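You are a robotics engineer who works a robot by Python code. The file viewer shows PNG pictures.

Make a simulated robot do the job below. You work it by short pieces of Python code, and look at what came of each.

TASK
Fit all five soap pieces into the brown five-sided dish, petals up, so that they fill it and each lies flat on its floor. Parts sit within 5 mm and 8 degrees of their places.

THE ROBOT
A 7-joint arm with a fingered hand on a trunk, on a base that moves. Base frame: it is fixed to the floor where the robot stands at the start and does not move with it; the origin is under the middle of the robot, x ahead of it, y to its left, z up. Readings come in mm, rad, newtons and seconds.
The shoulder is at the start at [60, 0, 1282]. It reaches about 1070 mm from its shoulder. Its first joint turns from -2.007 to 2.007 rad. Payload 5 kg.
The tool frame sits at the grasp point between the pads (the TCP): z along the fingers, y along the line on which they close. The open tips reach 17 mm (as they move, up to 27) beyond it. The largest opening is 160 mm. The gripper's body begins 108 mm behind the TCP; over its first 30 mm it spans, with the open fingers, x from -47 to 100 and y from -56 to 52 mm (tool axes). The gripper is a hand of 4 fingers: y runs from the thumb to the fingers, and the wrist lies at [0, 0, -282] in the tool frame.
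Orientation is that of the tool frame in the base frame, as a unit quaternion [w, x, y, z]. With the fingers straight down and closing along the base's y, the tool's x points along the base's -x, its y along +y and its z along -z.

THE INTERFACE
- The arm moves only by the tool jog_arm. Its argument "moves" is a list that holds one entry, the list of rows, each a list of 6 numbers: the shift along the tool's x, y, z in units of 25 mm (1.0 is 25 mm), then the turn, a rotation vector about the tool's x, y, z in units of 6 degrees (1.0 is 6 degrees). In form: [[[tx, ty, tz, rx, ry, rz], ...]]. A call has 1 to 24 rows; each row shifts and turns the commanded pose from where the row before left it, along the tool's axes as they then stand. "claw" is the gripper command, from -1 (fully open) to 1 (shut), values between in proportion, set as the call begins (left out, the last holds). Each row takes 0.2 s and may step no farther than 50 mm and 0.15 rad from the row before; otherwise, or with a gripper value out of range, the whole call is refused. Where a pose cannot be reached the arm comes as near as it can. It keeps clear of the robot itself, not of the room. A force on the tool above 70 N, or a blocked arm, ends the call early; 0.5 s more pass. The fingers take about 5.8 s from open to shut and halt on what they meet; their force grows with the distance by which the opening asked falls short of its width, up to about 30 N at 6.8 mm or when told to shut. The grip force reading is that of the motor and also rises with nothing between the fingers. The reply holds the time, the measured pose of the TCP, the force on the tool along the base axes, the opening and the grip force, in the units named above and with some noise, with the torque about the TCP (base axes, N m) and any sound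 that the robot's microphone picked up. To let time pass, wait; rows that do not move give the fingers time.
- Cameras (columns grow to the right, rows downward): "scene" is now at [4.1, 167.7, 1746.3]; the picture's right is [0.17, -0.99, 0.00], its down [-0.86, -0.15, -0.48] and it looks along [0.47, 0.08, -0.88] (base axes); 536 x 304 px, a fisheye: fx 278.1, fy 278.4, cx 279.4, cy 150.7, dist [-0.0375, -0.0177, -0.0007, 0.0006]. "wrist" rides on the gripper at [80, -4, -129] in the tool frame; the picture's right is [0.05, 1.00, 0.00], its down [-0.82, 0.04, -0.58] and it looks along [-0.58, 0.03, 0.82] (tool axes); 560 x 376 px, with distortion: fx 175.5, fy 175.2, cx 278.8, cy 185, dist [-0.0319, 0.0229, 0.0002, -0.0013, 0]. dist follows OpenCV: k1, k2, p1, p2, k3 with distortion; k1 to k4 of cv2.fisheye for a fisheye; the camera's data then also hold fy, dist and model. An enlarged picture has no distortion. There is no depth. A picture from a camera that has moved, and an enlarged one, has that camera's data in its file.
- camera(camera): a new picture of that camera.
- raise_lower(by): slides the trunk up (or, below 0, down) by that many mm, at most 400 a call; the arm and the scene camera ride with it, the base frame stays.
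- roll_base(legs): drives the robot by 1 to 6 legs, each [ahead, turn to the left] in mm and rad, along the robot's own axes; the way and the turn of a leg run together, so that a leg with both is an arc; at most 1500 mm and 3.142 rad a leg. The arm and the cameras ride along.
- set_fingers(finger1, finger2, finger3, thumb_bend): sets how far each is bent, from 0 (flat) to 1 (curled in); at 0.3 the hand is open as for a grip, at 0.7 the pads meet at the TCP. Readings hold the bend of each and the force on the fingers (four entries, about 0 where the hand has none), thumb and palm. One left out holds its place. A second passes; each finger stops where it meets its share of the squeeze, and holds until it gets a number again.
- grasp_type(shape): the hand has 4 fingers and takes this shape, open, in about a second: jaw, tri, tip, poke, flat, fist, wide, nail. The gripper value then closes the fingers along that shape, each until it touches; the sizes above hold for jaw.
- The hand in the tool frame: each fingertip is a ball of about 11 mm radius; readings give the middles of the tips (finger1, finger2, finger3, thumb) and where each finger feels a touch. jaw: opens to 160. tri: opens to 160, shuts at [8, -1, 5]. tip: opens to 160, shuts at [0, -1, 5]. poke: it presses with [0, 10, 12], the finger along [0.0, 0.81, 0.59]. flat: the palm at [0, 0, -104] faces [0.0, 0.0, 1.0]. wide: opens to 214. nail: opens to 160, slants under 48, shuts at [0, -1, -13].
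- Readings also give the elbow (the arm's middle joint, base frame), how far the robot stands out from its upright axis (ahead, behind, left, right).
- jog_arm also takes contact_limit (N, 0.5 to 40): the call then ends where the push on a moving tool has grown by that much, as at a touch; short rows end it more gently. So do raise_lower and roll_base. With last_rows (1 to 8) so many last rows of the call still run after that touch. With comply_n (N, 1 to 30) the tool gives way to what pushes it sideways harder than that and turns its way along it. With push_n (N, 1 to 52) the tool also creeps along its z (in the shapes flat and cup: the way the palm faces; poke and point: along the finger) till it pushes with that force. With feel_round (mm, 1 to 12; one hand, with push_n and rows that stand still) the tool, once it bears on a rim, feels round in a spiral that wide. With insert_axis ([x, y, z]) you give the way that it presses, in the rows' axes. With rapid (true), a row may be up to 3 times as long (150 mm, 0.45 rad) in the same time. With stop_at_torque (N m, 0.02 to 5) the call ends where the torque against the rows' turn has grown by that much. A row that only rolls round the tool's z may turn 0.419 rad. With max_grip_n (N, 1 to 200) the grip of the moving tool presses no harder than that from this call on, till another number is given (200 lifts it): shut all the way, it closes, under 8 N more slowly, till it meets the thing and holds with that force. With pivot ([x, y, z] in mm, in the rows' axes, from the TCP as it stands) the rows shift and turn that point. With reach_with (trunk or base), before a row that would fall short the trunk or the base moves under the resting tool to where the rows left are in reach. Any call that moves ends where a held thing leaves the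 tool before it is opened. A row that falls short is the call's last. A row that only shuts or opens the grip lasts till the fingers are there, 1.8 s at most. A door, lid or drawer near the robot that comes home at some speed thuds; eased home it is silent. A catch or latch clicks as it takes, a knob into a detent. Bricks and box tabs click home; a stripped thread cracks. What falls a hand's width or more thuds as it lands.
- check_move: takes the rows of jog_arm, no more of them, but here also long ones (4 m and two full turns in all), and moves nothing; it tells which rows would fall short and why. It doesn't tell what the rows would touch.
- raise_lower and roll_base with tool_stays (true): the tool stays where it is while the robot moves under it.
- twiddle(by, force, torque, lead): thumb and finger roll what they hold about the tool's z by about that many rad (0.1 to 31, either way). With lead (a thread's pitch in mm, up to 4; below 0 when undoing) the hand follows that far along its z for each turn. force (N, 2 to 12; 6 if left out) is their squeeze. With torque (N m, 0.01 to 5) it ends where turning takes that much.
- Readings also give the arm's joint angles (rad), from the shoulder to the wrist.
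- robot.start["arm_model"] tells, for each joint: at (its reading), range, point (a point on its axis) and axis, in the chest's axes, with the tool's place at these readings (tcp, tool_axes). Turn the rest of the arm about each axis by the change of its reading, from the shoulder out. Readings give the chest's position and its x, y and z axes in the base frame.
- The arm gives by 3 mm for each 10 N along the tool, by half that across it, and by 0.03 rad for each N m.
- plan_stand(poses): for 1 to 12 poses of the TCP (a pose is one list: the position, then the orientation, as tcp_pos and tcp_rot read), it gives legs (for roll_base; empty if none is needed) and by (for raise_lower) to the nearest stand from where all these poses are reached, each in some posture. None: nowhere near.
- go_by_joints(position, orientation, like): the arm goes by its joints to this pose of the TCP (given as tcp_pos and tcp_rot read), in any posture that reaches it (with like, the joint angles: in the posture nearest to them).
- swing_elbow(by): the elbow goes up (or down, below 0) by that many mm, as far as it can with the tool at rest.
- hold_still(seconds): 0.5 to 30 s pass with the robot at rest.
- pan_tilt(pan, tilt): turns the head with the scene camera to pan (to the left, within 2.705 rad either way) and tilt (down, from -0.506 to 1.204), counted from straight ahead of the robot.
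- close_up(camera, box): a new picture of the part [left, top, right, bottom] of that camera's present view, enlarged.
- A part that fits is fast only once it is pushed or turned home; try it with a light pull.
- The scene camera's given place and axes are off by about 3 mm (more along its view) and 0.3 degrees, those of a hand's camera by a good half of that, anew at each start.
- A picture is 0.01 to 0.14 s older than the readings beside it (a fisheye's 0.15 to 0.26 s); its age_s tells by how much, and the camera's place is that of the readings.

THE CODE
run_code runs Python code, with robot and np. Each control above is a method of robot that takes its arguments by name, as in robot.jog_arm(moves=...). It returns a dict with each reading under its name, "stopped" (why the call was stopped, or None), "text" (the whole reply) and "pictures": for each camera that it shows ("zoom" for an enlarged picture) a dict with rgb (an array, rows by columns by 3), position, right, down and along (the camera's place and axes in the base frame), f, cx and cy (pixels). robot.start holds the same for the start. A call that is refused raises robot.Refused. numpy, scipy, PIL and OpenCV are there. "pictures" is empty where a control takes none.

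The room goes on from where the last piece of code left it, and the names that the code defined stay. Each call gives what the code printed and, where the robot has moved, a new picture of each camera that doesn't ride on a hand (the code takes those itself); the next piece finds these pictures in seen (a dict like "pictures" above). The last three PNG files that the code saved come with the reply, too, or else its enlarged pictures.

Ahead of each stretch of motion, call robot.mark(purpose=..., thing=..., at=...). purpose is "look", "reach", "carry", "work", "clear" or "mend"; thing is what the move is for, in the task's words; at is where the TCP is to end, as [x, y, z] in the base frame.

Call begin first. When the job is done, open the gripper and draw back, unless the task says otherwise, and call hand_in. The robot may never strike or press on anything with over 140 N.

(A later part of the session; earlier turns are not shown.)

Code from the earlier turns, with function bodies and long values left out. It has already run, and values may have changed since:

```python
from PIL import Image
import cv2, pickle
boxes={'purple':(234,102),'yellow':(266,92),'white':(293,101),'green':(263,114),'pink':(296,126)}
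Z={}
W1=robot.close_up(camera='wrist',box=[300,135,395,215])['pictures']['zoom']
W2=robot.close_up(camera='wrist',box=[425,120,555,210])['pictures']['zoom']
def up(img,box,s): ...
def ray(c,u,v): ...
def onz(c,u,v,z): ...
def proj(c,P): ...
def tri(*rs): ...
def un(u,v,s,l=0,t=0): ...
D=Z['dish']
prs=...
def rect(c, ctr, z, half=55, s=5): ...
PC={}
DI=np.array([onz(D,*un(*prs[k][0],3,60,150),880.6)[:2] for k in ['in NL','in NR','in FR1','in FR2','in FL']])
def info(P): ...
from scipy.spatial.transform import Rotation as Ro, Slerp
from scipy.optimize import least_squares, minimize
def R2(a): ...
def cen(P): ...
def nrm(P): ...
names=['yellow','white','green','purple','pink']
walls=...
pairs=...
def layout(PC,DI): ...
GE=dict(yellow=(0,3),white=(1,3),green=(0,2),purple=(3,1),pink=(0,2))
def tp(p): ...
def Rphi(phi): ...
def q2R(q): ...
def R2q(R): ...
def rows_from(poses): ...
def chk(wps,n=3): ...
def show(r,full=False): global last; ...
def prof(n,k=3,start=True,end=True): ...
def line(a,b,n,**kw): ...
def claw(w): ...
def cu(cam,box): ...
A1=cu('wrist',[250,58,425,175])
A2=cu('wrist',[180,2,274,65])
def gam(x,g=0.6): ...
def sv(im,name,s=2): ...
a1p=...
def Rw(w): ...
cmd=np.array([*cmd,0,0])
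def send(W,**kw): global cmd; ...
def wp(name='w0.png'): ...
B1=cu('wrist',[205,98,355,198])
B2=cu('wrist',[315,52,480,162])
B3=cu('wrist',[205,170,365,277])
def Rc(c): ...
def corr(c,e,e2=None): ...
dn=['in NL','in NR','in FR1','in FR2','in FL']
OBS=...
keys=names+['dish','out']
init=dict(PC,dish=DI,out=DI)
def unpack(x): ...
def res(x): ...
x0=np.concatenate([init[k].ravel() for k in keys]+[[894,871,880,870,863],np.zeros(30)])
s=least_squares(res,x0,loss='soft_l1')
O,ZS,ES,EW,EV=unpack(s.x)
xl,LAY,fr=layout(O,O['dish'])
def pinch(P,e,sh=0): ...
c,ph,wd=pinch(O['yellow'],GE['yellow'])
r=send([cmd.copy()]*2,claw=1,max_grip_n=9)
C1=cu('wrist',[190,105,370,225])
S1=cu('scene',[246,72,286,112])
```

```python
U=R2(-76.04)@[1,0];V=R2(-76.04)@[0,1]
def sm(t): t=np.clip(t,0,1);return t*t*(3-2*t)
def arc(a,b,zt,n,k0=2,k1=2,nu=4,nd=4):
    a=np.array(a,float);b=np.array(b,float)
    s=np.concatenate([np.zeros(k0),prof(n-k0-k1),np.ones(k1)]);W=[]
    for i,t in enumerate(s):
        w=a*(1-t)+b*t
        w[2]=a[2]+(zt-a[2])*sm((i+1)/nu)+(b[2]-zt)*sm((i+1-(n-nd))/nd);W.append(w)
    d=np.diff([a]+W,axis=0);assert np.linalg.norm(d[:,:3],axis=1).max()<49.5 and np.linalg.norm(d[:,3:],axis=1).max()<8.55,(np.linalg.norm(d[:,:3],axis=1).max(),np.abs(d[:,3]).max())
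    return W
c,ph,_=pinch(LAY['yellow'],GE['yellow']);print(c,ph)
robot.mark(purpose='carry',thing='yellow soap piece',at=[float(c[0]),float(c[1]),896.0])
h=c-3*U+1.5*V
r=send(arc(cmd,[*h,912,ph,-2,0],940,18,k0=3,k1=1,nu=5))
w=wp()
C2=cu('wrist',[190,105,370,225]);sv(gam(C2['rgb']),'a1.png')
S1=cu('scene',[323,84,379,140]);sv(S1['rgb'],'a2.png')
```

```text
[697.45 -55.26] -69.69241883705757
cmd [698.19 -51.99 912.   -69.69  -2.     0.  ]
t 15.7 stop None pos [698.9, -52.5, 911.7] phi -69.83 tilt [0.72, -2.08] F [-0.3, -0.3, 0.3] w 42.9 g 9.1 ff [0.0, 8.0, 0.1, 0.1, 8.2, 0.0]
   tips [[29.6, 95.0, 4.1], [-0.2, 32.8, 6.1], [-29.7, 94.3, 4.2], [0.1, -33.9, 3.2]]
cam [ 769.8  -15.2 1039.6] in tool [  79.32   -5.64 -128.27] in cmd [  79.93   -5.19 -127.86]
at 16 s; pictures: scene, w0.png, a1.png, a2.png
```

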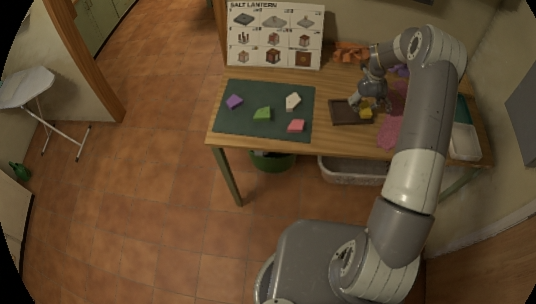

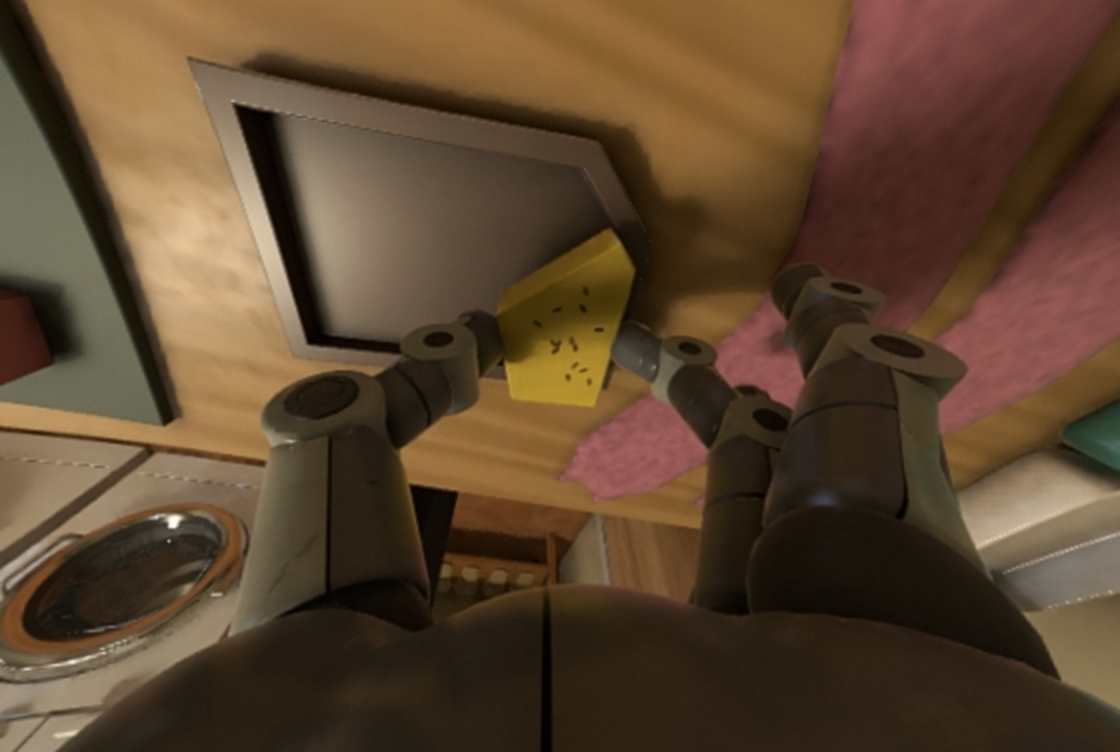

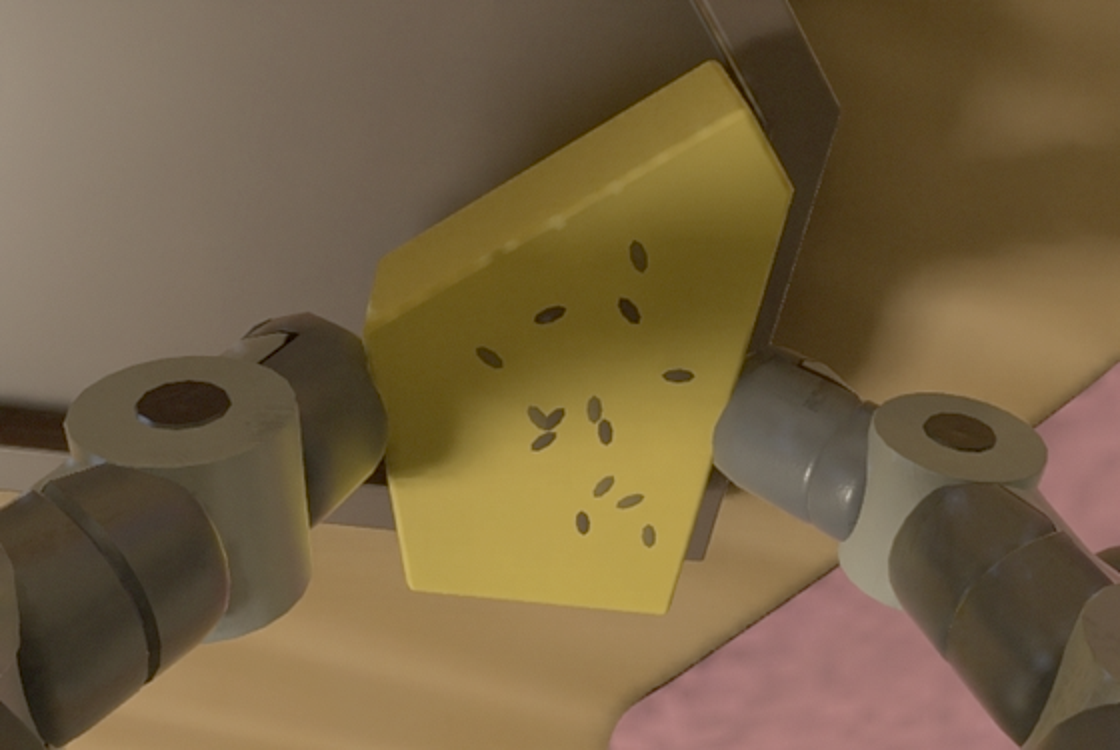

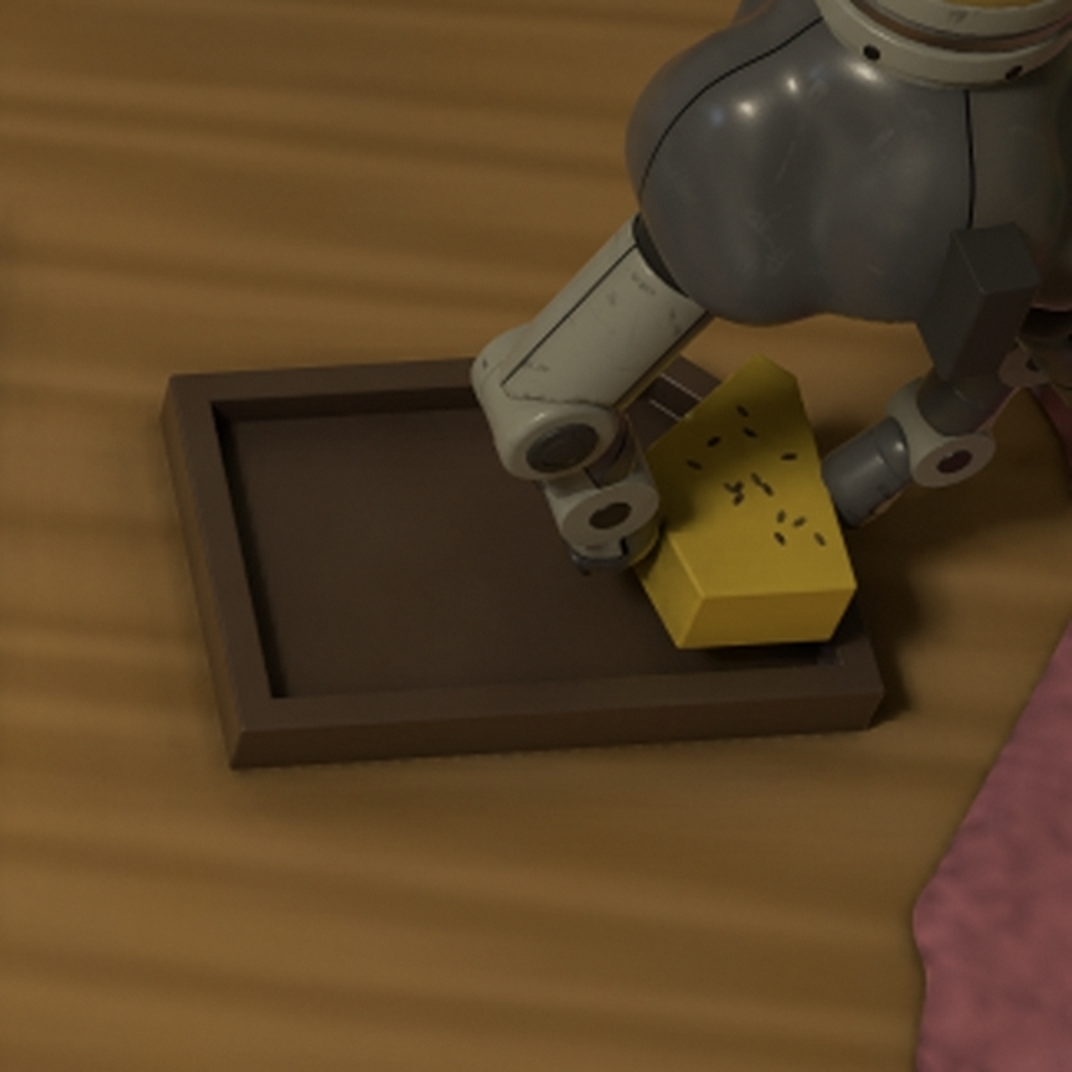

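```python
from scipy.ndimage import map_coordinates, gaussian_filter
TH=23.0
M={k:O[k]-cen(O[k]) for k in names}
DIN=O['dish'];DOUT=O['out']
def verts(k,p): # p: x,y,ztop,yaw,rx,ry
    R=Ro.from_rotvec(np.radians([p[4],p[5],0])).as_matrix()@Ro.from_euler('z',p[3],degrees=True).as_matrix()
    T=np.c_[M[k],np.zeros(len(M[k]))];return T@R.T+p[:3],(T-[0,0,TH])@R.T+p[:3]
def pedges(k,p,cp,sel=None):
    T,B=verts(k,p);n=len(T)
    if sel is None:
        N=nrm(T[:,:2]);vis=[(cp[:2]-T[i,:2])@N[i]/np.linalg.norm(cp-T[i]) for i in range(n)]
        sel=[(i,(i+1)%n) for i in range(n) if not -0.0<vis[i]<0.1]+[(n+i,n+(i+1)%n) for i in range(n) if vis[i]>0.0]+[(i,n+i) for i in range(n) if max(vis[i],vis[i-1])>0.2]
        return sel
    A=np.vstack([T,B]);return [(A[i],A[j]) for i,j in sel]
def dedges(cp):
    E=[];N=nrm(DOUT)
    for i in range(5):
        j=(i+1)%5
        E.append((np.r_[DIN[i],ZS['rim']],np.r_[DIN[j],ZS['rim']]))
        v=(cp[:2]-DOUT[i])@N[i]/np.linalg.norm(cp-np.r_[DOUT[i],870])
        if not 0<v<0.1: E.append((np.r_[DOUT[i],ZS['rim']],np.r_[DOUT[j],ZS['rim']]))
    return E
def hidden(X,cp,objs,me):
    h=np.zeros(len(X),bool)
    for k,p in objs.items():
        if k==me: continue
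        T,B=verts(k,p);N=nrm(T[:,:2])
        for z in np.linspace(p[2]-TH,p[2],9):
            t=(z-X[:,2])/(cp[2]-X[:,2]);Q=X[:,:2]+t[:,None]*(cp[:2]-X[:,:2])
            h|=(t>0.0005)&(np.max(np.einsum('ijk,jk->ij',Q[:,None]-T[None,:,:2],N),1)<0.8)
    R=Rw(cmd);tp_=np.array(last['fingertips'])
    for i,rr in [(0,12),(1,12),(2,12),(3,14)]:
        sg=-1 if i==3 else 1
        for dy,dz,r2 in ([(0,0,0),(9,-8,1),(19,-17,4),(26,-30,3),(33,-45,6),(25,-70,5)] if i in(1,3) else [(0,0,0),(0,-22,3),(-8,-50,5)]):
            Cc=cmd[:3]+R@(tp_[i]+[0,sg*dy,dz]);d=cp-X;d/=np.linalg.norm(d,axis=1)[:,None]
            h|=np.linalg.norm(np.cross(Cc-X,d),axis=1)<rr+r2
    return h
def search(c,g,a,b,rng,objs,me):
    pa,pb=proj(c,[a,b]);L=np.linalg.norm(pb-pa);L3=np.linalg.norm(b-a)
    n=int(min(L/4,60))
    if n<2: return np.zeros((0,2))
    t=np.linspace(2/L3,1-2/L3,n);X=a+t[:,None]*(b-a);uv=proj(c,X)
    H,Wd=g.shape[:2]
    ok=~hidden(X,c['position'],objs,me)&(uv[:,0]>rng+2)&(uv[:,0]<Wd-rng-3)&(uv[:,1]>rng+2)&(uv[:,1]<H-rng-3)
    uv=uv[ok]
    if len(uv)<2: return np.zeros((0,2))
    nn=np.array([-(pb-pa)[1],(pb-pa)[0]])/L;s=np.arange(-rng-1,rng+1.01,.25)
    Q=uv[:,None]+s[None,:,None]*nn
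    I=np.stack([map_coordinates(g[...,ch],[Q[...,1],Q[...,0]],order=3,prefilter=False) for ch in range(3)],-1)
    G=np.linalg.norm(np.gradient(I,axis=1),axis=2)*4
    pk=np.zeros_like(G);pk[:,1:-1]=G[:,1:-1]*((G[:,1:-1]>=G[:,2:])&(G[:,1:-1]>=G[:,:-2]))
    j=np.argmax(pk*np.exp(-.5*(s/(.8*rng))**2),1);good=pk[np.arange(len(j)),j]>2.0
    return Q[np.arange(len(j)),j][good]
def fit(views,objs,free,sig=None,dish=True,rngs=(3,2,1.2,.8),name='fit.png',cs=(1.5,1.5,.8,.08,.08,.08)):
    # views: list of (pic,'s'/'w'); returns poses of free pieces in the dish-registered frame
    objs={k:np.array(v,float) for k,v in objs.items()};sig=sig or {}
    gs=[gaussian_filter(gam(c['rgb']).astype(float),(.6,.6,0)) for c,_ in views]
    x0=np.concatenate([np.zeros(12)]+[objs[k] for k in free]);x=x0.copy()
    if not dish: cs=np.array(cs)*1e-3
    sg=np.concatenate([cs,cs]+[sig.get(k,[4,4,.05,4,.05,.05]) for k in free])
    def cam(x,i): c,t=views[i];return corr(c,ES,x[:6]) if t=='s' else corr(c,EW,x[6:12])
    def ob(x): return dict(objs,**{k:x[12+6*i:18+6*i] for i,k in enumerate(free)})
    for rg in rngs:
        meas=[];o=ob(x)
        for i in range(len(views)):
            c=cam(x,i)
            for k in (['dish'] if dish else [])+list(free):
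                sel=None if k=='dish' else pedges(k,o[k],c['position'])
                E=dedges(c['position']) if k=='dish' else pedges(k,o[k],None,sel)
                pts=[search(c,gs[i],a,b,max(1.5,min(16,rg*c['f']/abs(((a+b)/2-c['position'])@c['along']))),o,k) for a,b in E]
                meas.append((i,k,sel,E,pts))
        def res(x):
            o=ob(x);r=[(x-x0)/sg*3];C=[cam(x,i) for i in range(len(views))];q=[]
            for i,k,sel,E,pts in meas:
                if k!='dish': E=pedges(k,o[k],None,sel)
                for (a,b),p in zip(E,pts):
                    if len(p):
                        pa,pb=proj(C[i],[a,b]);d=(pb-pa)/np.linalg.norm(pb-pa);q.append((p-pa)@[-d[1],d[0]])
            q=np.concatenate(q);sc=max(.7,rg*.7)
            return np.concatenate(r+[np.sign(q)*sc*np.sqrt(np.log1p((q/sc)**2))])
        s=least_squares(res,x,x_scale=sg);x=s.x
    o=ob(x);ims=[]
    for i in range(len(views)):
        im=cv2.resize(gam(views[i][0]['rgb']),None,fx=2,fy=2,interpolation=cv2.INTER_CUBIC);c=cam(x,i)
        for i2,k,sel,E,pts in meas:
            if i2!=i: continue
            if k!='dish': E=pedges(k,o[k],None,sel)
            for (a,b),p in zip(E,pts):
                pa,pb=np.clip((proj(c,[a,b])*2+.5)*16,-1e6,1e6).astype(int)
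                cv2.line(im,tuple(pa.tolist()),tuple(pb.tolist()),(0,255,255) if k=='dish' else (0,0,255),1,cv2.LINE_AA,4)
                for q in p: cv2.circle(im,tuple(np.round(q*2+.5).astype(int).tolist()),1,(255,0,0),-1)
        if views[i][1]=='s': im=im[150:900]
        ims.append(np.pad(im,((0,750-im.shape[0]),(0,1120-im.shape[1]),(0,0))))
    if len(ims)>2:
        ims+=[ims[0]*0]*(len(ims)%2);out=np.vstack([np.hstack(ims[j:j+2]) for j in range(0,len(ims),2)])
    else: out=np.vstack(ims)
    if name: Image.fromarray(out).save(name)
    print('cam s',x[:6],'w',x[6:12],'rms',s.fun[len(x):].std().round(2))
    for k in free: print(k,o[k],'d',o[k]-objs[k])
    return o,x[6:12]
def gaps(o):
    L={k:verts(k,p)[1][:,:2] for k,p in o.items()};wn=['near','right','chamfer','far','left']
    for k,e,w in walls:
        if k in L: print('  ',k,wn[w],np.array([-(L[k][j]-DIN[w])@nrm(DIN)[w] for j in (e,(e+1)%len(L[k]))]))
    for a,e,b,f in pairs:
        if a in L and b in L: print('  ',a,b,np.array([(L[a][j]-L[b][f])@nrm(L[b])[f] for j in (e,(e+1)%len(L[a]))]))
NOM={k:np.array([xl[3*i],xl[3*i+1],892.3,xl[3*i+2],0,0]) for i,k in enumerate(names)}
def wbox(P,m=8):
    w=robot.camera(camera='wrist')['pictures']['wrist'];uv=proj(w,P)
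    lo=np.maximum(uv.min(0)-m,0);hi=np.minimum(uv.max(0)+m,[559,375]);return [*lo,*hi]
DP=np.c_[DOUT,np.full(5,879.6)]
C3=cu('wrist',wbox(DP))
p0=NOM['yellow']+[*(-3*U+1.5*V),0,0,0,0];p0[2]=911
HS=[4,4,2,4,1.5,1.5]
o,e=fit([(C2,'w'),(C3,'w'),(S1,'s')],{'yellow':p0},['yellow'],{'yellow':HS});gaps(o)
```

```text
cam s [ 0.69 -0.16 -0.08 -0.02  0.02  0.01] w [-1.06 -2.48 -0.8  -0.03 -0.02  0.01] rms 0.47
yellow [700.07 -54.98 910.31  58.4   -0.01   0.31] d [-0.28 -0.96 -0.69 -0.17 -0.01  0.31]
   yellow near [2.31 2.36]
   yellow right [3.61 3.49]
   yellow chamfer [2.36 2.32]
at 16 s; pictures: none, as the robot has not moved
```

View /workdir/runs/start0/fit.png

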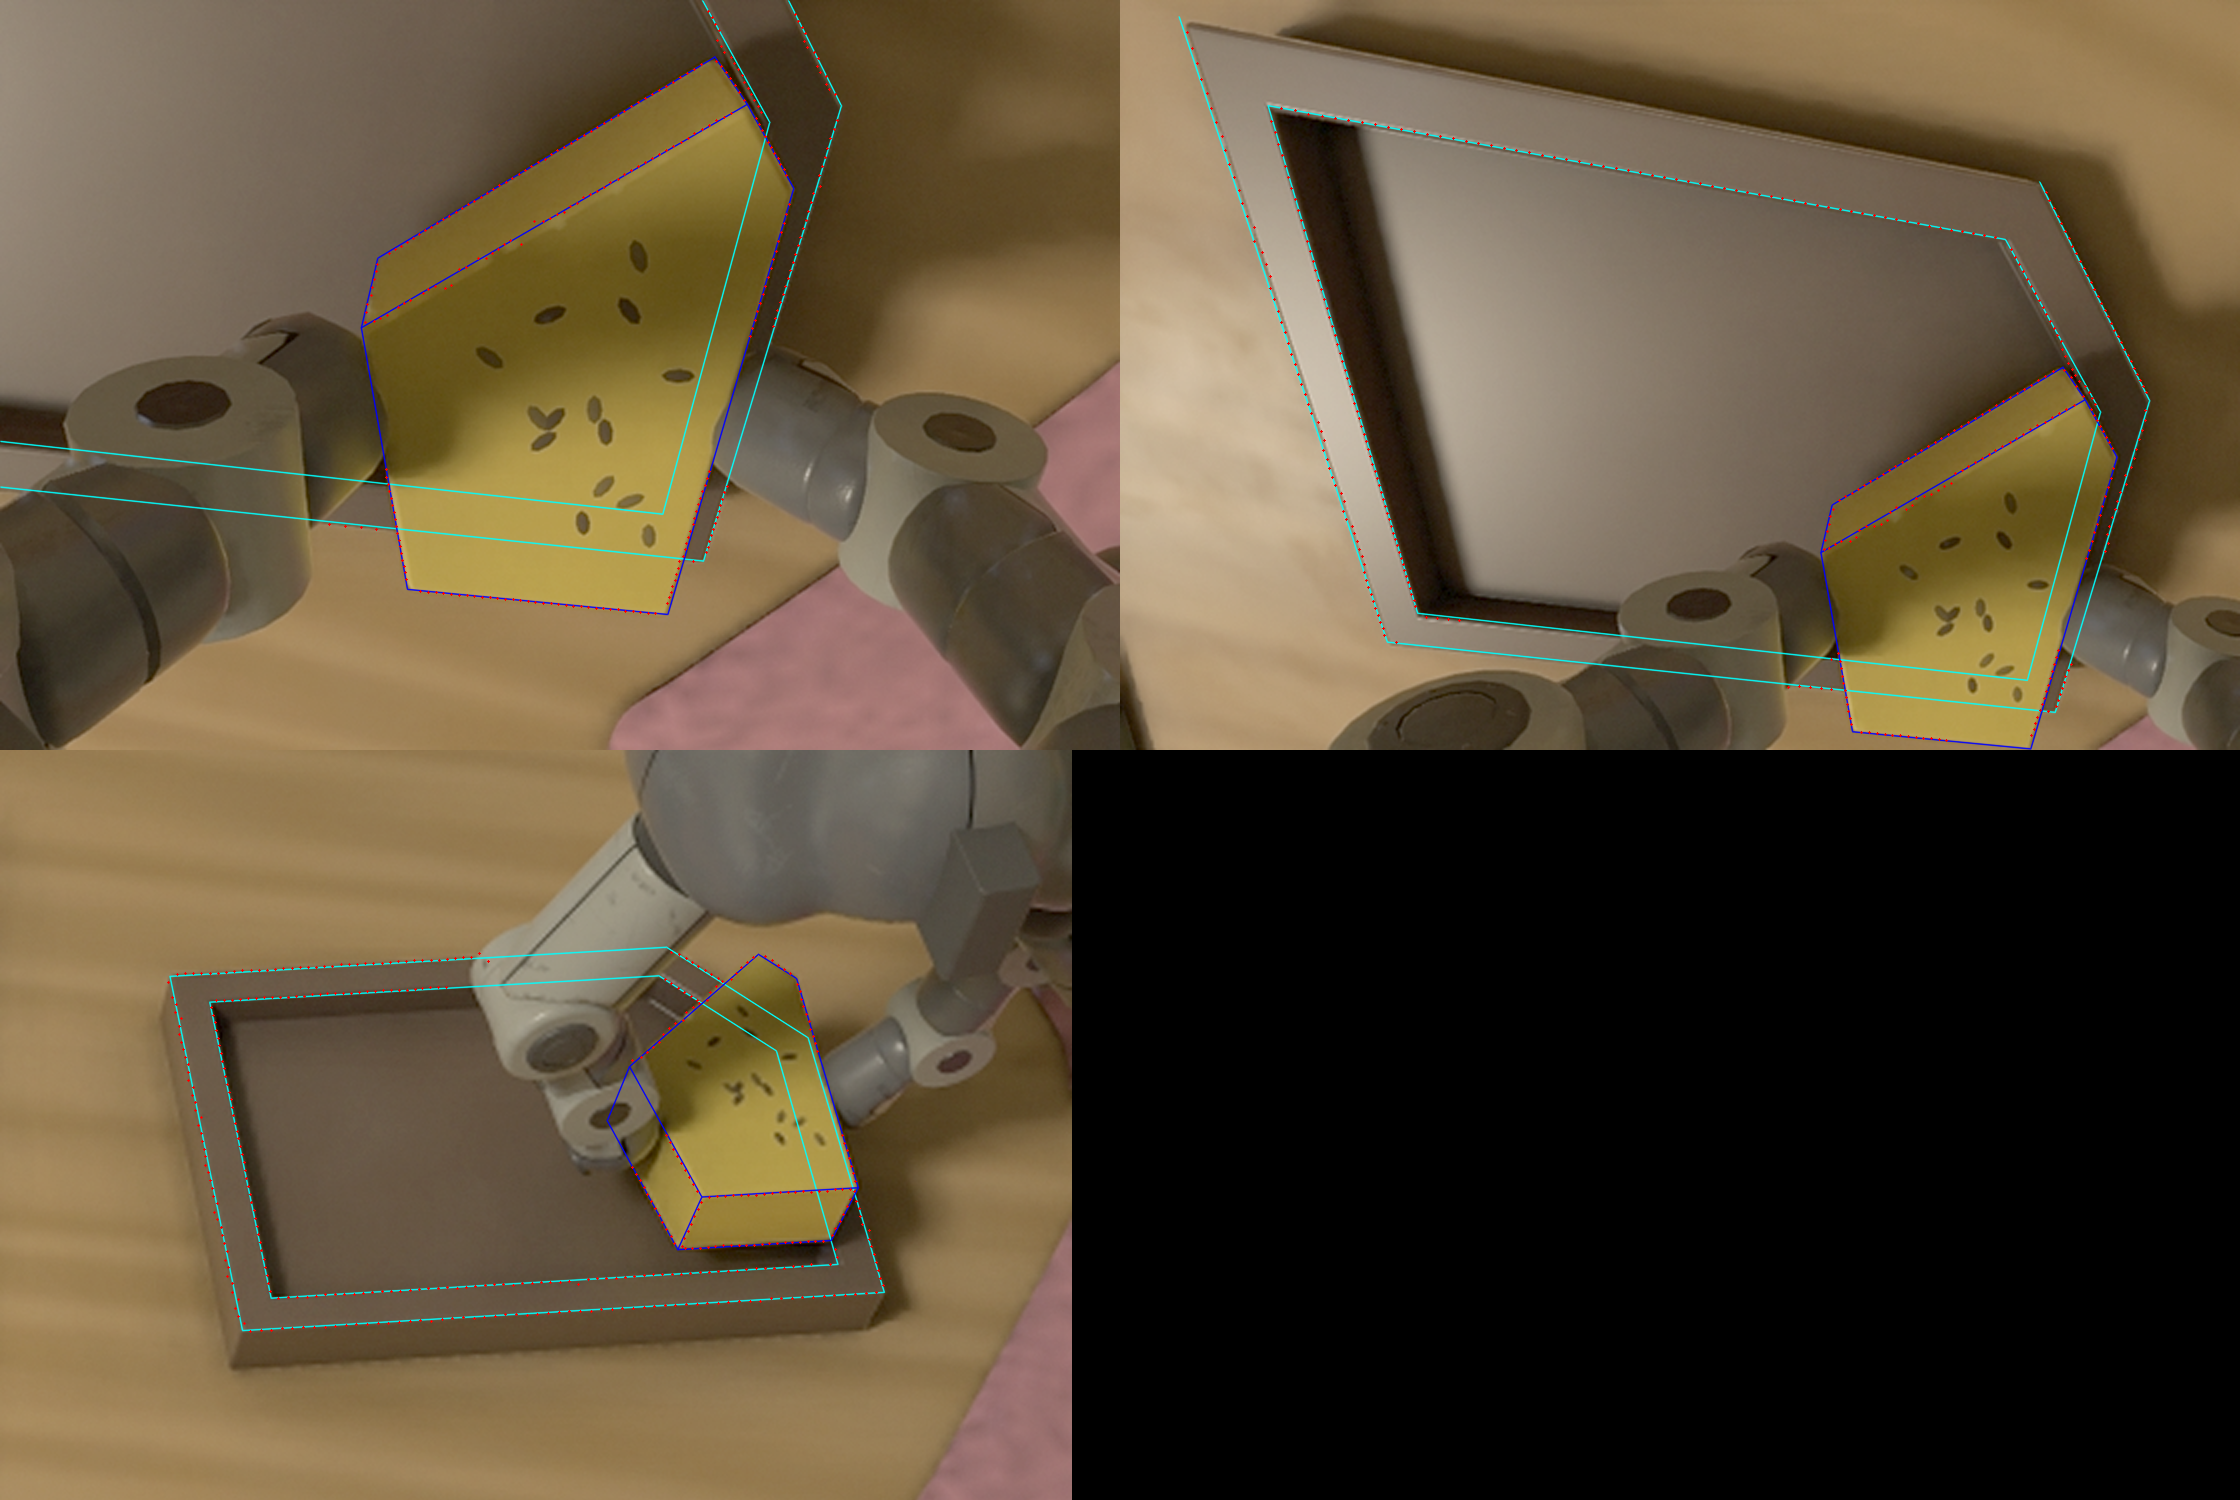

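```python
def rel(du=0,dv=0,dz=0,dphi=0,base=None):
    b=cmd if base is None else base
    return b+np.array([*(du*U+dv*V),dz,dphi,0,0])
r=send([rel(.8,-.4,-4,.1),rel(1.4,-.7,-8,.15),rel(2.2,-1.2,-11.5,.15),rel(2.8,-1.6,-14,.15),rel(2.8,-1.6,-15,.15)],contact_limit=3)
def look(objs,free,sig=None,held=True,**kw):
    global VW
    VW=[(cu('wrist',wbox(DP)),'w'),(cu('scene',[323,84,379,140]),'s')]
    if held: VW.append((cu('wrist',[190,105,370,225]),'w'))
    o,e=fit(VW,objs,free,sig,**kw);gaps(o);return o,e
p0=o['yellow']+[*(2.8*U-1.6*V),-15,.15,0,0]
o,e=look({'yellow':p0},['yellow'],{'yellow':HS})
```

```text
cmd [697.31 -55.09 897.   -69.54  -2.     0.  ]
t 17.0 stop None pos [697.3, -56.1, 896.4] phi -69.94 tilt [0.72, -2.08] F [-0.1, 0.4, -0.2] w 42.9 g 8.5 ff [0.1, 8.4, 0.0, 0.0, 8.2, 0.0]
   tips [[29.6, 95.0, 4.1], [-0.2, 32.8, 6.1], [-29.7, 94.3, 4.2], [0.1, -33.9, 3.2]]
cam s [ 0.65 -0.45 -0.05 -0.03  0.01 -0.02] w [-1.67 -1.24 -1.41 -0.01 -0.02  0.04] rms 0.44
yellow [699.   -58.89 896.04  58.27  -0.3    0.33] d [-0.2  -0.81  0.73 -0.28 -0.29  0.03]
   yellow near [0.33 0.29]
   yellow right [ 0.04 -0.24]
   yellow chamfer [1.07 1.  ]
at 17 s; pictures: scene
```

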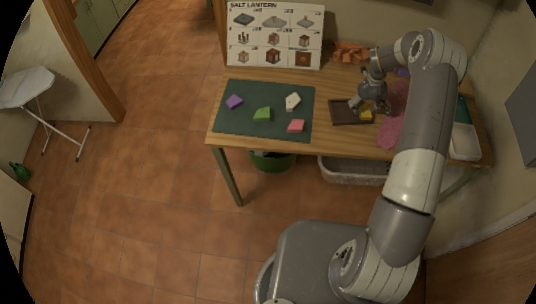

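```python
robot.mark(purpose='clear',thing='yellow soap piece',at=[float(x) for x in cmd[:3]])
r=send([cmd.copy()],claw=claw(60))
print(r['bend'])
SH=dict(yellow=0,white=5,green=0,purple=0,pink=0)
c,ph,wd=pinch(O['white'],GE['white'],SH['white']);print(c,ph,wd,pinch(LAY['white'],GE['white'],5),pinch(LAY['white'],GE['white'],0))
p0=o['yellow'].copy();p0[2]=892.3;p0[4:]=0
o,e=look({'yellow':p0},['yellow'],{'yellow':HS},name='fit1.png')
```

```text
cmd [697.31 -55.09 897.   -69.54  -2.     0.  ]
t 18.5 stop None pos [697.4, -56.1, 896.2] phi -69.83 tilt [0.72, -2.08] F [-1.0, -0.3, 0.0] w 59.2 g 0.1 ff [0.1, 0.0, 0.0, 0.0, 0.1, 0.0]
   tips [[30.2, 123.5, -13.3], [-0.1, 40.5, 5.6], [-30.2, 125.1, -15.0], [0.2, -42.3, 3.8]]
[0.02, 0.55, 0.02, 0.55]
[698.52 230.28] -123.9297664555128 49.311026983209786 (array([726.73,  -7.51]), np.float64(7.318815109142356), np.float64(49.31102698321017)) (array([727.36, -12.47]), np.float64(7.318815109142356), np.float64(50.52857172869959))
cam s [ 0.54 -0.2  -0.11 -0.01  0.02 -0.01] w [-1.69 -1.24 -1.45 -0.01 -0.03  0.04] rms 0.44
yellow [699.42 -58.39 892.48  58.01  -0.33   0.24] d [ 0.42  0.5   0.18 -0.26 -0.33  0.24]
   yellow near [0.98 0.75]
   yellow right [ 0.56 -0.04]
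   yellow chamfer [0.9  0.78]
at 19 s; pictures: scene
```

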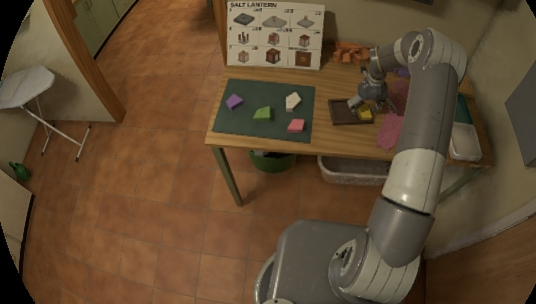

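```python
PL={'yellow':o['yellow'].copy()};PL['yellow'][4:]=0
SH['white']=3
c,ph,wd=pinch(O['white'],GE['white'],SH['white'])
robot.mark(purpose='reach',thing='white soap piece',at=[float(c[0]),float(c[1]),893.4])
r=send(arc(cmd,[*c,918,ph,-2,0],935,14,k0=2,k1=1,nu=4,nd=3),claw=claw(60))
def lookmat(k):
    global VW
    p=np.array([*cen(O[k]),892.9,0,0,0]);T,B=verts(k,p);u,v=boxes[k]
    VW=[(cu('wrist',wbox(np.vstack([T,B]),14)),'w')]
    o,e=fit(VW,{k:p},[k],dish=False)
    return verts(k,o[k])[0][:,:2]
P=lookmat('white');print(pinch(P,GE['white'],3));w=wp(None)
sv(np.array(Image.open('fit.png')),'f2.png',1)
```

```text
cmd [ 696.86  231.39  918.   -123.93   -2.      0.  ]
t 21.8 stop None pos [697.4, 233.0, 916.6] phi -123.71 tilt [-1.3, -1.52] F [-0.4, 0.3, 0.6] w 59.2 g 0.1 ff [0.1, 0.0, 0.0, 0.1, 0.0, 0.0]
   tips [[30.2, 123.5, -13.3], [-0.1, 40.5, 5.6], [-30.2, 124.1, -14.7], [0.2, -42.3, 3.8]]
cam s [0. 0. 0. 0. 0. 0.] w [-0. -0. -0.  0.  0.  0.] rms 0.46
white [694.44 233.55 892.9   -1.29  -0.    -0.  ] d [ 2.35  1.27  0.   -1.29 -0.   -0.  ]
(array([699.19, 232.56]), np.float64(-125.22182243466357), np.float64(49.79804485017992))
cam [ 768.3  193.6 1044.6] in tool [  80.32   -2.14 -128.48] in cmd [  80.37   -4.1  -126.82]
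at 22 s; pictures: scene, fit.png, f2.png
```

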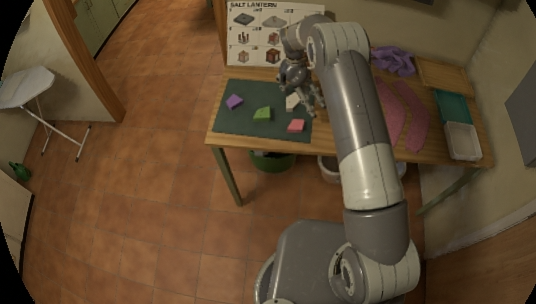

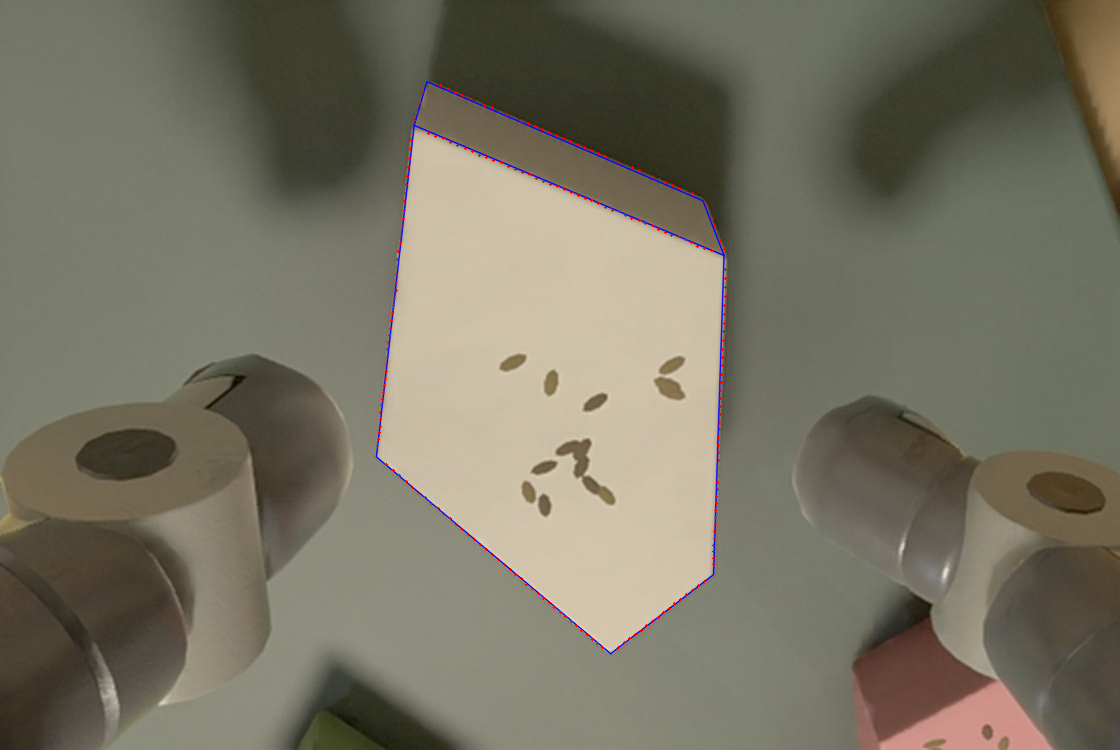

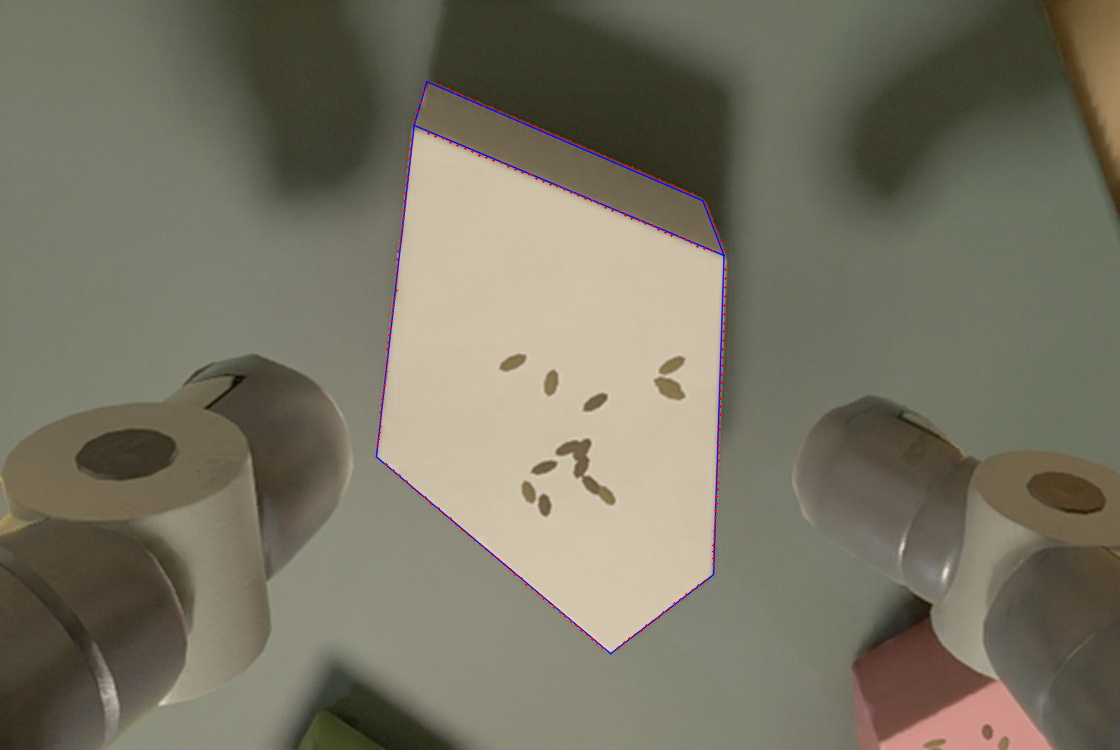

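```python
def lookmat(k,name=None):
    global VW
    p=np.array([*cen(O[k]),892.9,0,0,0]);T,B=verts(k,p)
    c=dict(cu('wrist',wbox(np.vstack([T,B]),14)));c['position']=cmd[:3]+Rw(cmd)@[80,-4,-129]
    VW=[(c,'w')]
    o,e=fit(VW,{k:p},[k],{k:[4,4,3,4,.05,.05]},dish=False,name=name)
    return verts(k,o[k])[0][:,:2],o[k][2]
P,zt=lookmat('white');c,ph,wd=pinch(P,GE['white'],3);print(c,ph,wd,zt)
zz=float(np.clip(zt+.5,893,895.5))
r=send(line(cmd,[*c,zz,ph,-2,0],4,k=1))
r=send([cmd.copy()],claw=claw(wd-11),max_grip_n=9)
print(r['bend'],r.get('touch'))
C1=cu('wrist',[190,105,370,225]);sv(C1['rgb'],'a1.png')
```

```text
cam s [0. 0. 0. 0. 0. 0.] w [-0. -0. -0.  0.  0.  0.] rms 0.45
white [694.32 233.6  895.45  -1.36  -0.    -0.  ] d [ 2.23  1.32  2.55 -1.36 -0.   -0.  ]
[699.06 232.6 ] -125.28866294073642 49.79804486232524 895.4469616484973
cmd [ 699.06  232.6   895.5  -125.29   -2.      0.  ]
t 22.9 stop None pos [701.3, 232.1, 894.9] phi -124.91 tilt [-1.31, -1.51] F [0.4, 0.3, 0.0] w 59.2 g 0.1 ff [0.0, 0.0, 0.0, 0.0, 0.0, 0.0]
   tips [[30.2, 123.5, -13.3], [-0.1, 40.5, 5.6], [-30.2, 124.1, -14.7], [0.2, -42.3, 3.8]]
cmd [ 699.06  232.6   895.5  -125.29   -2.      0.  ]
t 24.4 stop None pos [701.0, 232.1, 894.7] phi -124.91 tilt [-1.31, -1.51] F [-0.1, -0.5, -0.3] w 46.0 g 8.9 ff [0.0, 7.6, 0.0, 0.0, 7.4, 0.1]
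   tips [[30.3, 104.7, 0.0], [0.3, 32.8, 6.1], [-30.2, 112.8, -4.9], [0.1, -34.5, 3.9]]
[0.17, 0.59, 0.13, 0.58] [None, [-2.0, 25.8, 5.6], None, [-1.6, -25.2, 4.3]]
at 24 s; pictures: scene, a1.png
```

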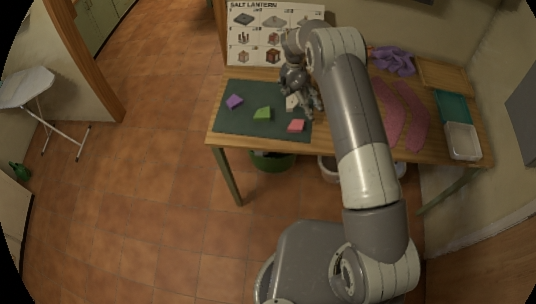

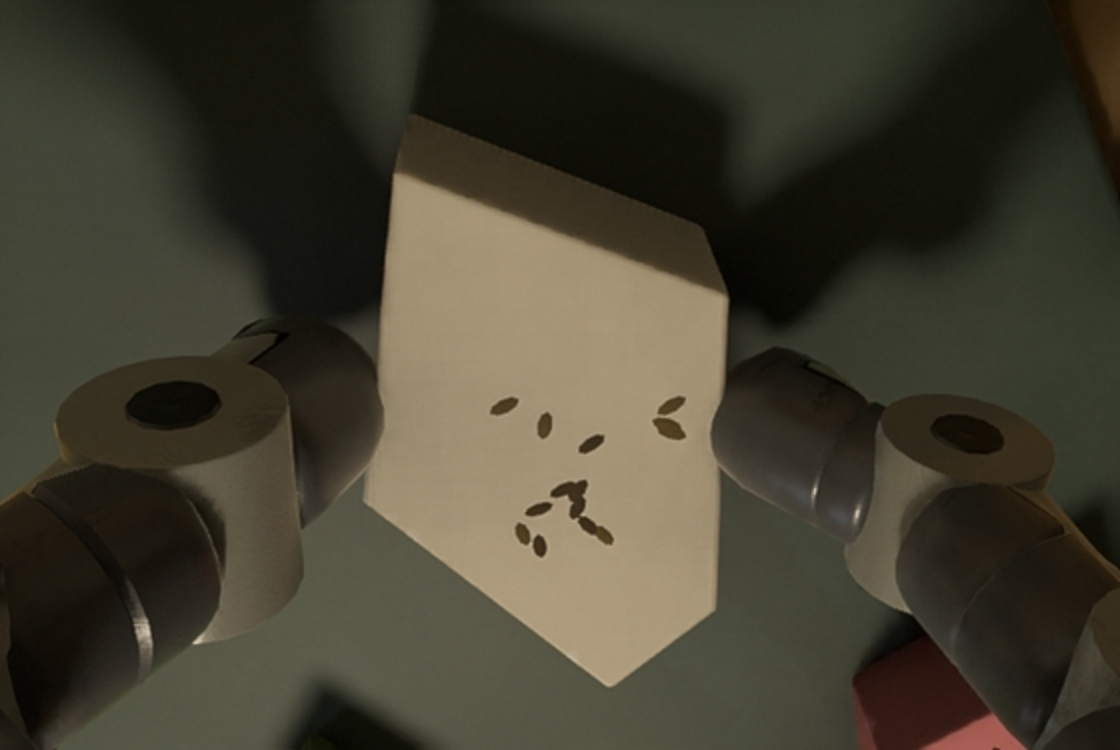

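```python
c,ph,_=pinch(LAY['white'],GE['white'],3)
robot.mark(purpose='carry',thing='white soap piece',at=[float(c[0]),float(c[1]),896.0])
off=-5*U-1.7*V
r=send(arc(cmd,[*(c+off),922,ph,-2,0],940,23,k0=3,k1=1,nu=5))
print(r['bend'])
p0=NOM['white']+[*off,0,0,0,0];p0[2]=920
o,e=look(dict(PL,white=p0),['white','yellow'],{'white':HS})
sv(np.array(Image.open('fit.png')),'f2.png',.8)
```

```text
cmd [724.13  -5.06 922.     7.32  -2.     0.  ]
t 29.3 stop None pos [724.3, -4.3, 920.9] phi 7.06 tilt [1.93, 0.28] F [-0.1, -0.1, -1.1] w 46.0 g 9.7 ff [0.0, 7.4, 0.1, 0.0, 7.4, 0.0]
   tips [[29.5, 107.1, -0.7], [0.3, 32.8, 6.1], [-30.4, 95.4, 3.7], [0.1, -34.5, 3.9]]
[0.15, 0.59, 0.27, 0.58]
cam s [ 0.53 -0.03 -0.18 -0.01  0.02  0.  ] w [ 0.71  0.44 -0.61 -0.   -0.01  0.02] rms 0.51
white [726.37 -10.34 919.82 130.5    0.71   0.87] d [-0.23 -1.12 -0.18 -0.74  0.71  0.87]
yellow [699.41 -58.15 892.48  58.36   0.    -0.  ] d [-0.01  0.24 -0.    0.35  0.   -0.  ]
   yellow near [1.03 1.05]
   yellow right [0.69 0.52]
   yellow chamfer [1.1  1.05]
   white chamfer [6.89 6.26]
   white far [4.03 3.48]
   yellow white [2.94 3.19]
at 29 s; pictures: scene, f2.png
```

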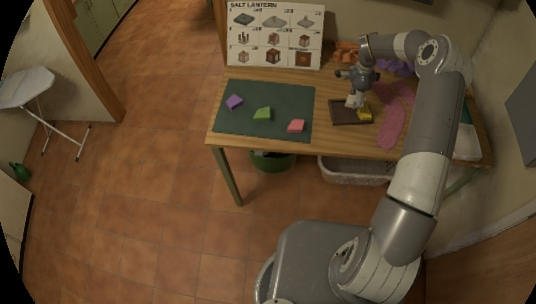

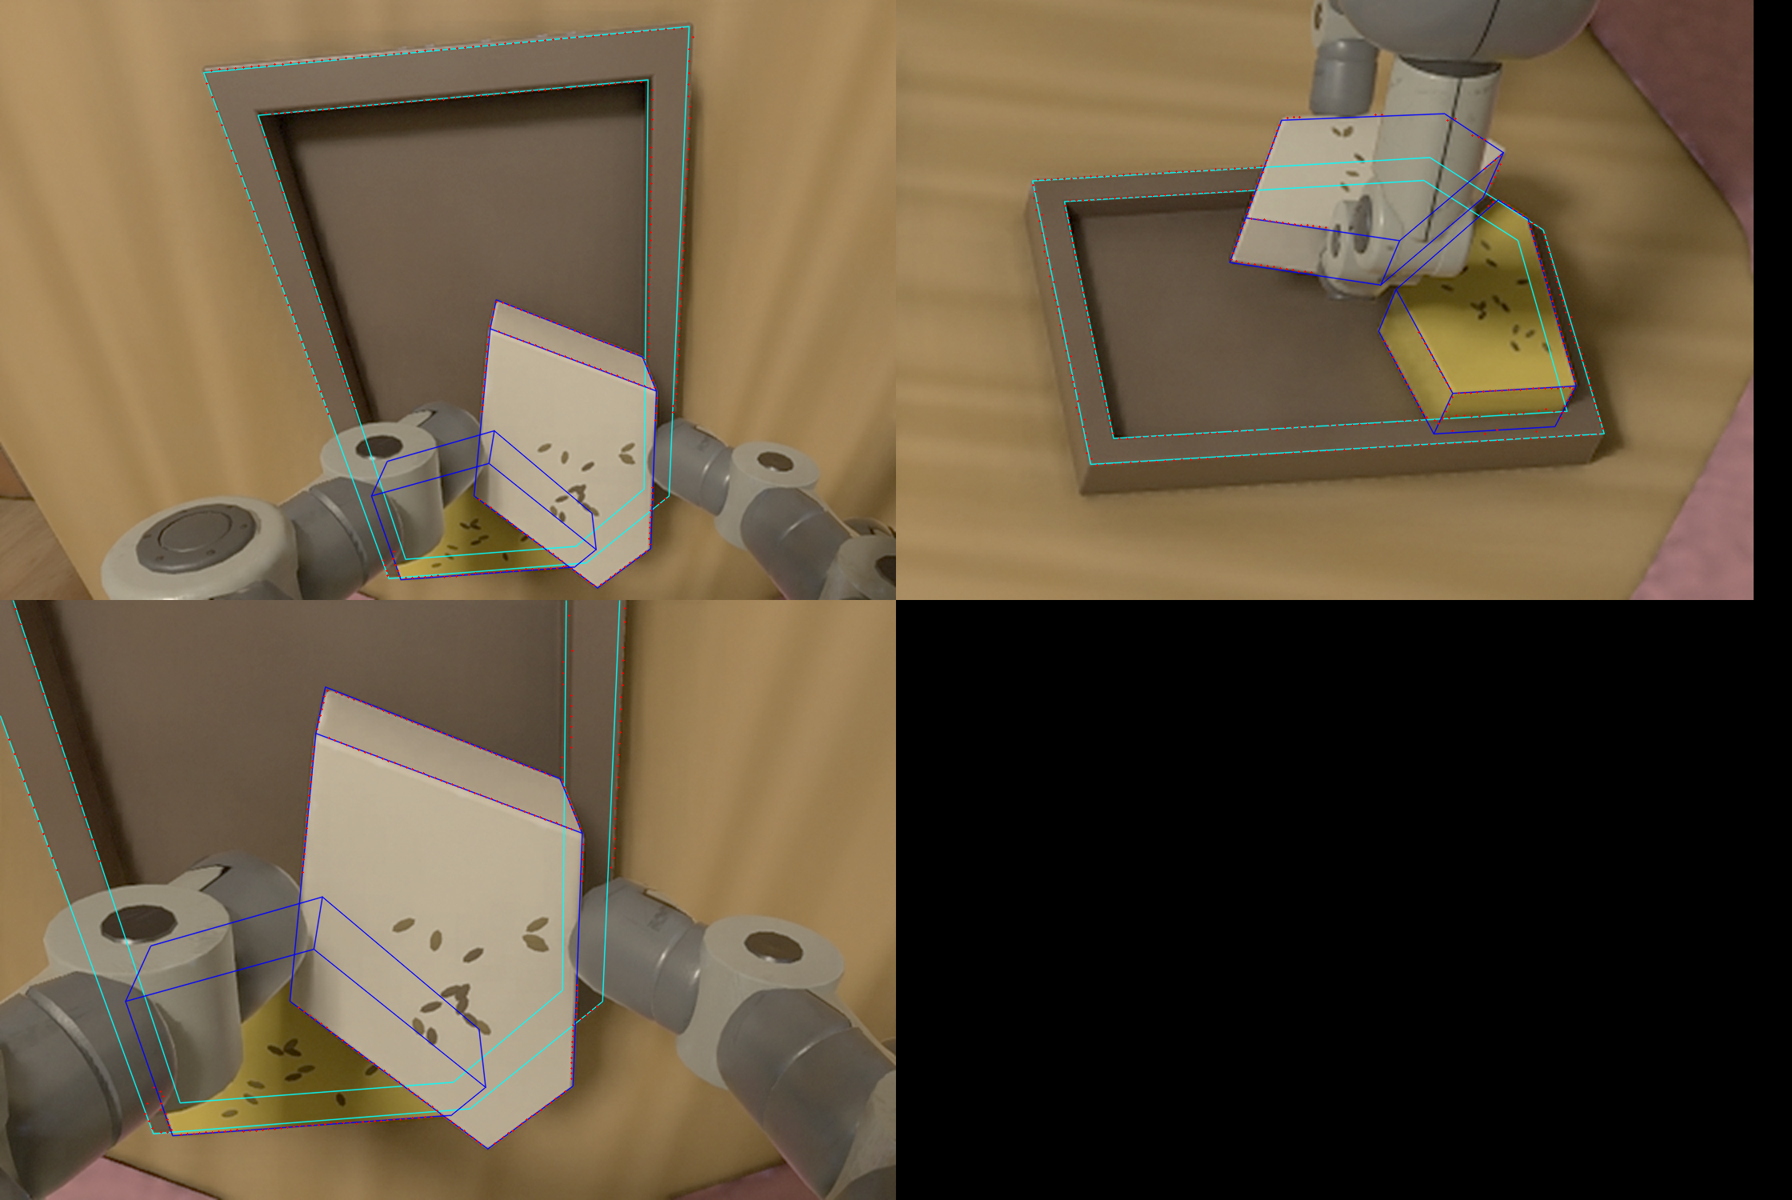

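```python
PL['yellow']=o['yellow'].copy()
du,dv,dz,dp=5.0,2.8,-24,.65
r=send([rel(.2,.2,-4,.3),rel(.6,.6,-9,dp),rel(1,1,-14,dp),rel(1.8,1.2,-19,dp),rel(3.8,2.2,-22.5,dp),rel(du,dv,dz,dp)],contact_limit=3)
p0=o['white']+[*(du*U+dv*V),dz,dp,0,0]
o,e=look(dict(PL,white=p0),['white'],{'white':HS})
```

```text
cmd [728.05  -9.23 898.     7.97  -2.     0.  ]
t 30.8 stop None pos [728.6, -9.0, 899.6] phi 8.03 tilt [1.85, 0.21] F [-1.0, 1.2, -0.5] w 46.0 g 9.1 ff [0.0, 7.4, 0.0, 0.0, 7.8, 0.0]
   tips [[29.5, 107.1, -0.7], [0.3, 32.8, 6.1], [-30.4, 95.4, 3.7], [0.1, -34.5, 3.9]]
cam s [ 0.64 -0.21 -0.16 -0.01  0.02  0.  ] w [ 0.71  0.27 -1.17  0.   -0.02  0.01] rms 0.45
white [729.11 -14.68 895.98 131.5    0.78   0.82] d [-1.19 -0.16  0.16  0.35  0.07 -0.05]
   yellow near [1.03 1.05]
   yellow right [0.69 0.52]
   yellow chamfer [1.1  1.05]
   white chamfer [1.76 1.54]
   white far [1.86 2.27]
   yellow white [1.86 1.16]
at 31 s; pictures: scene
```

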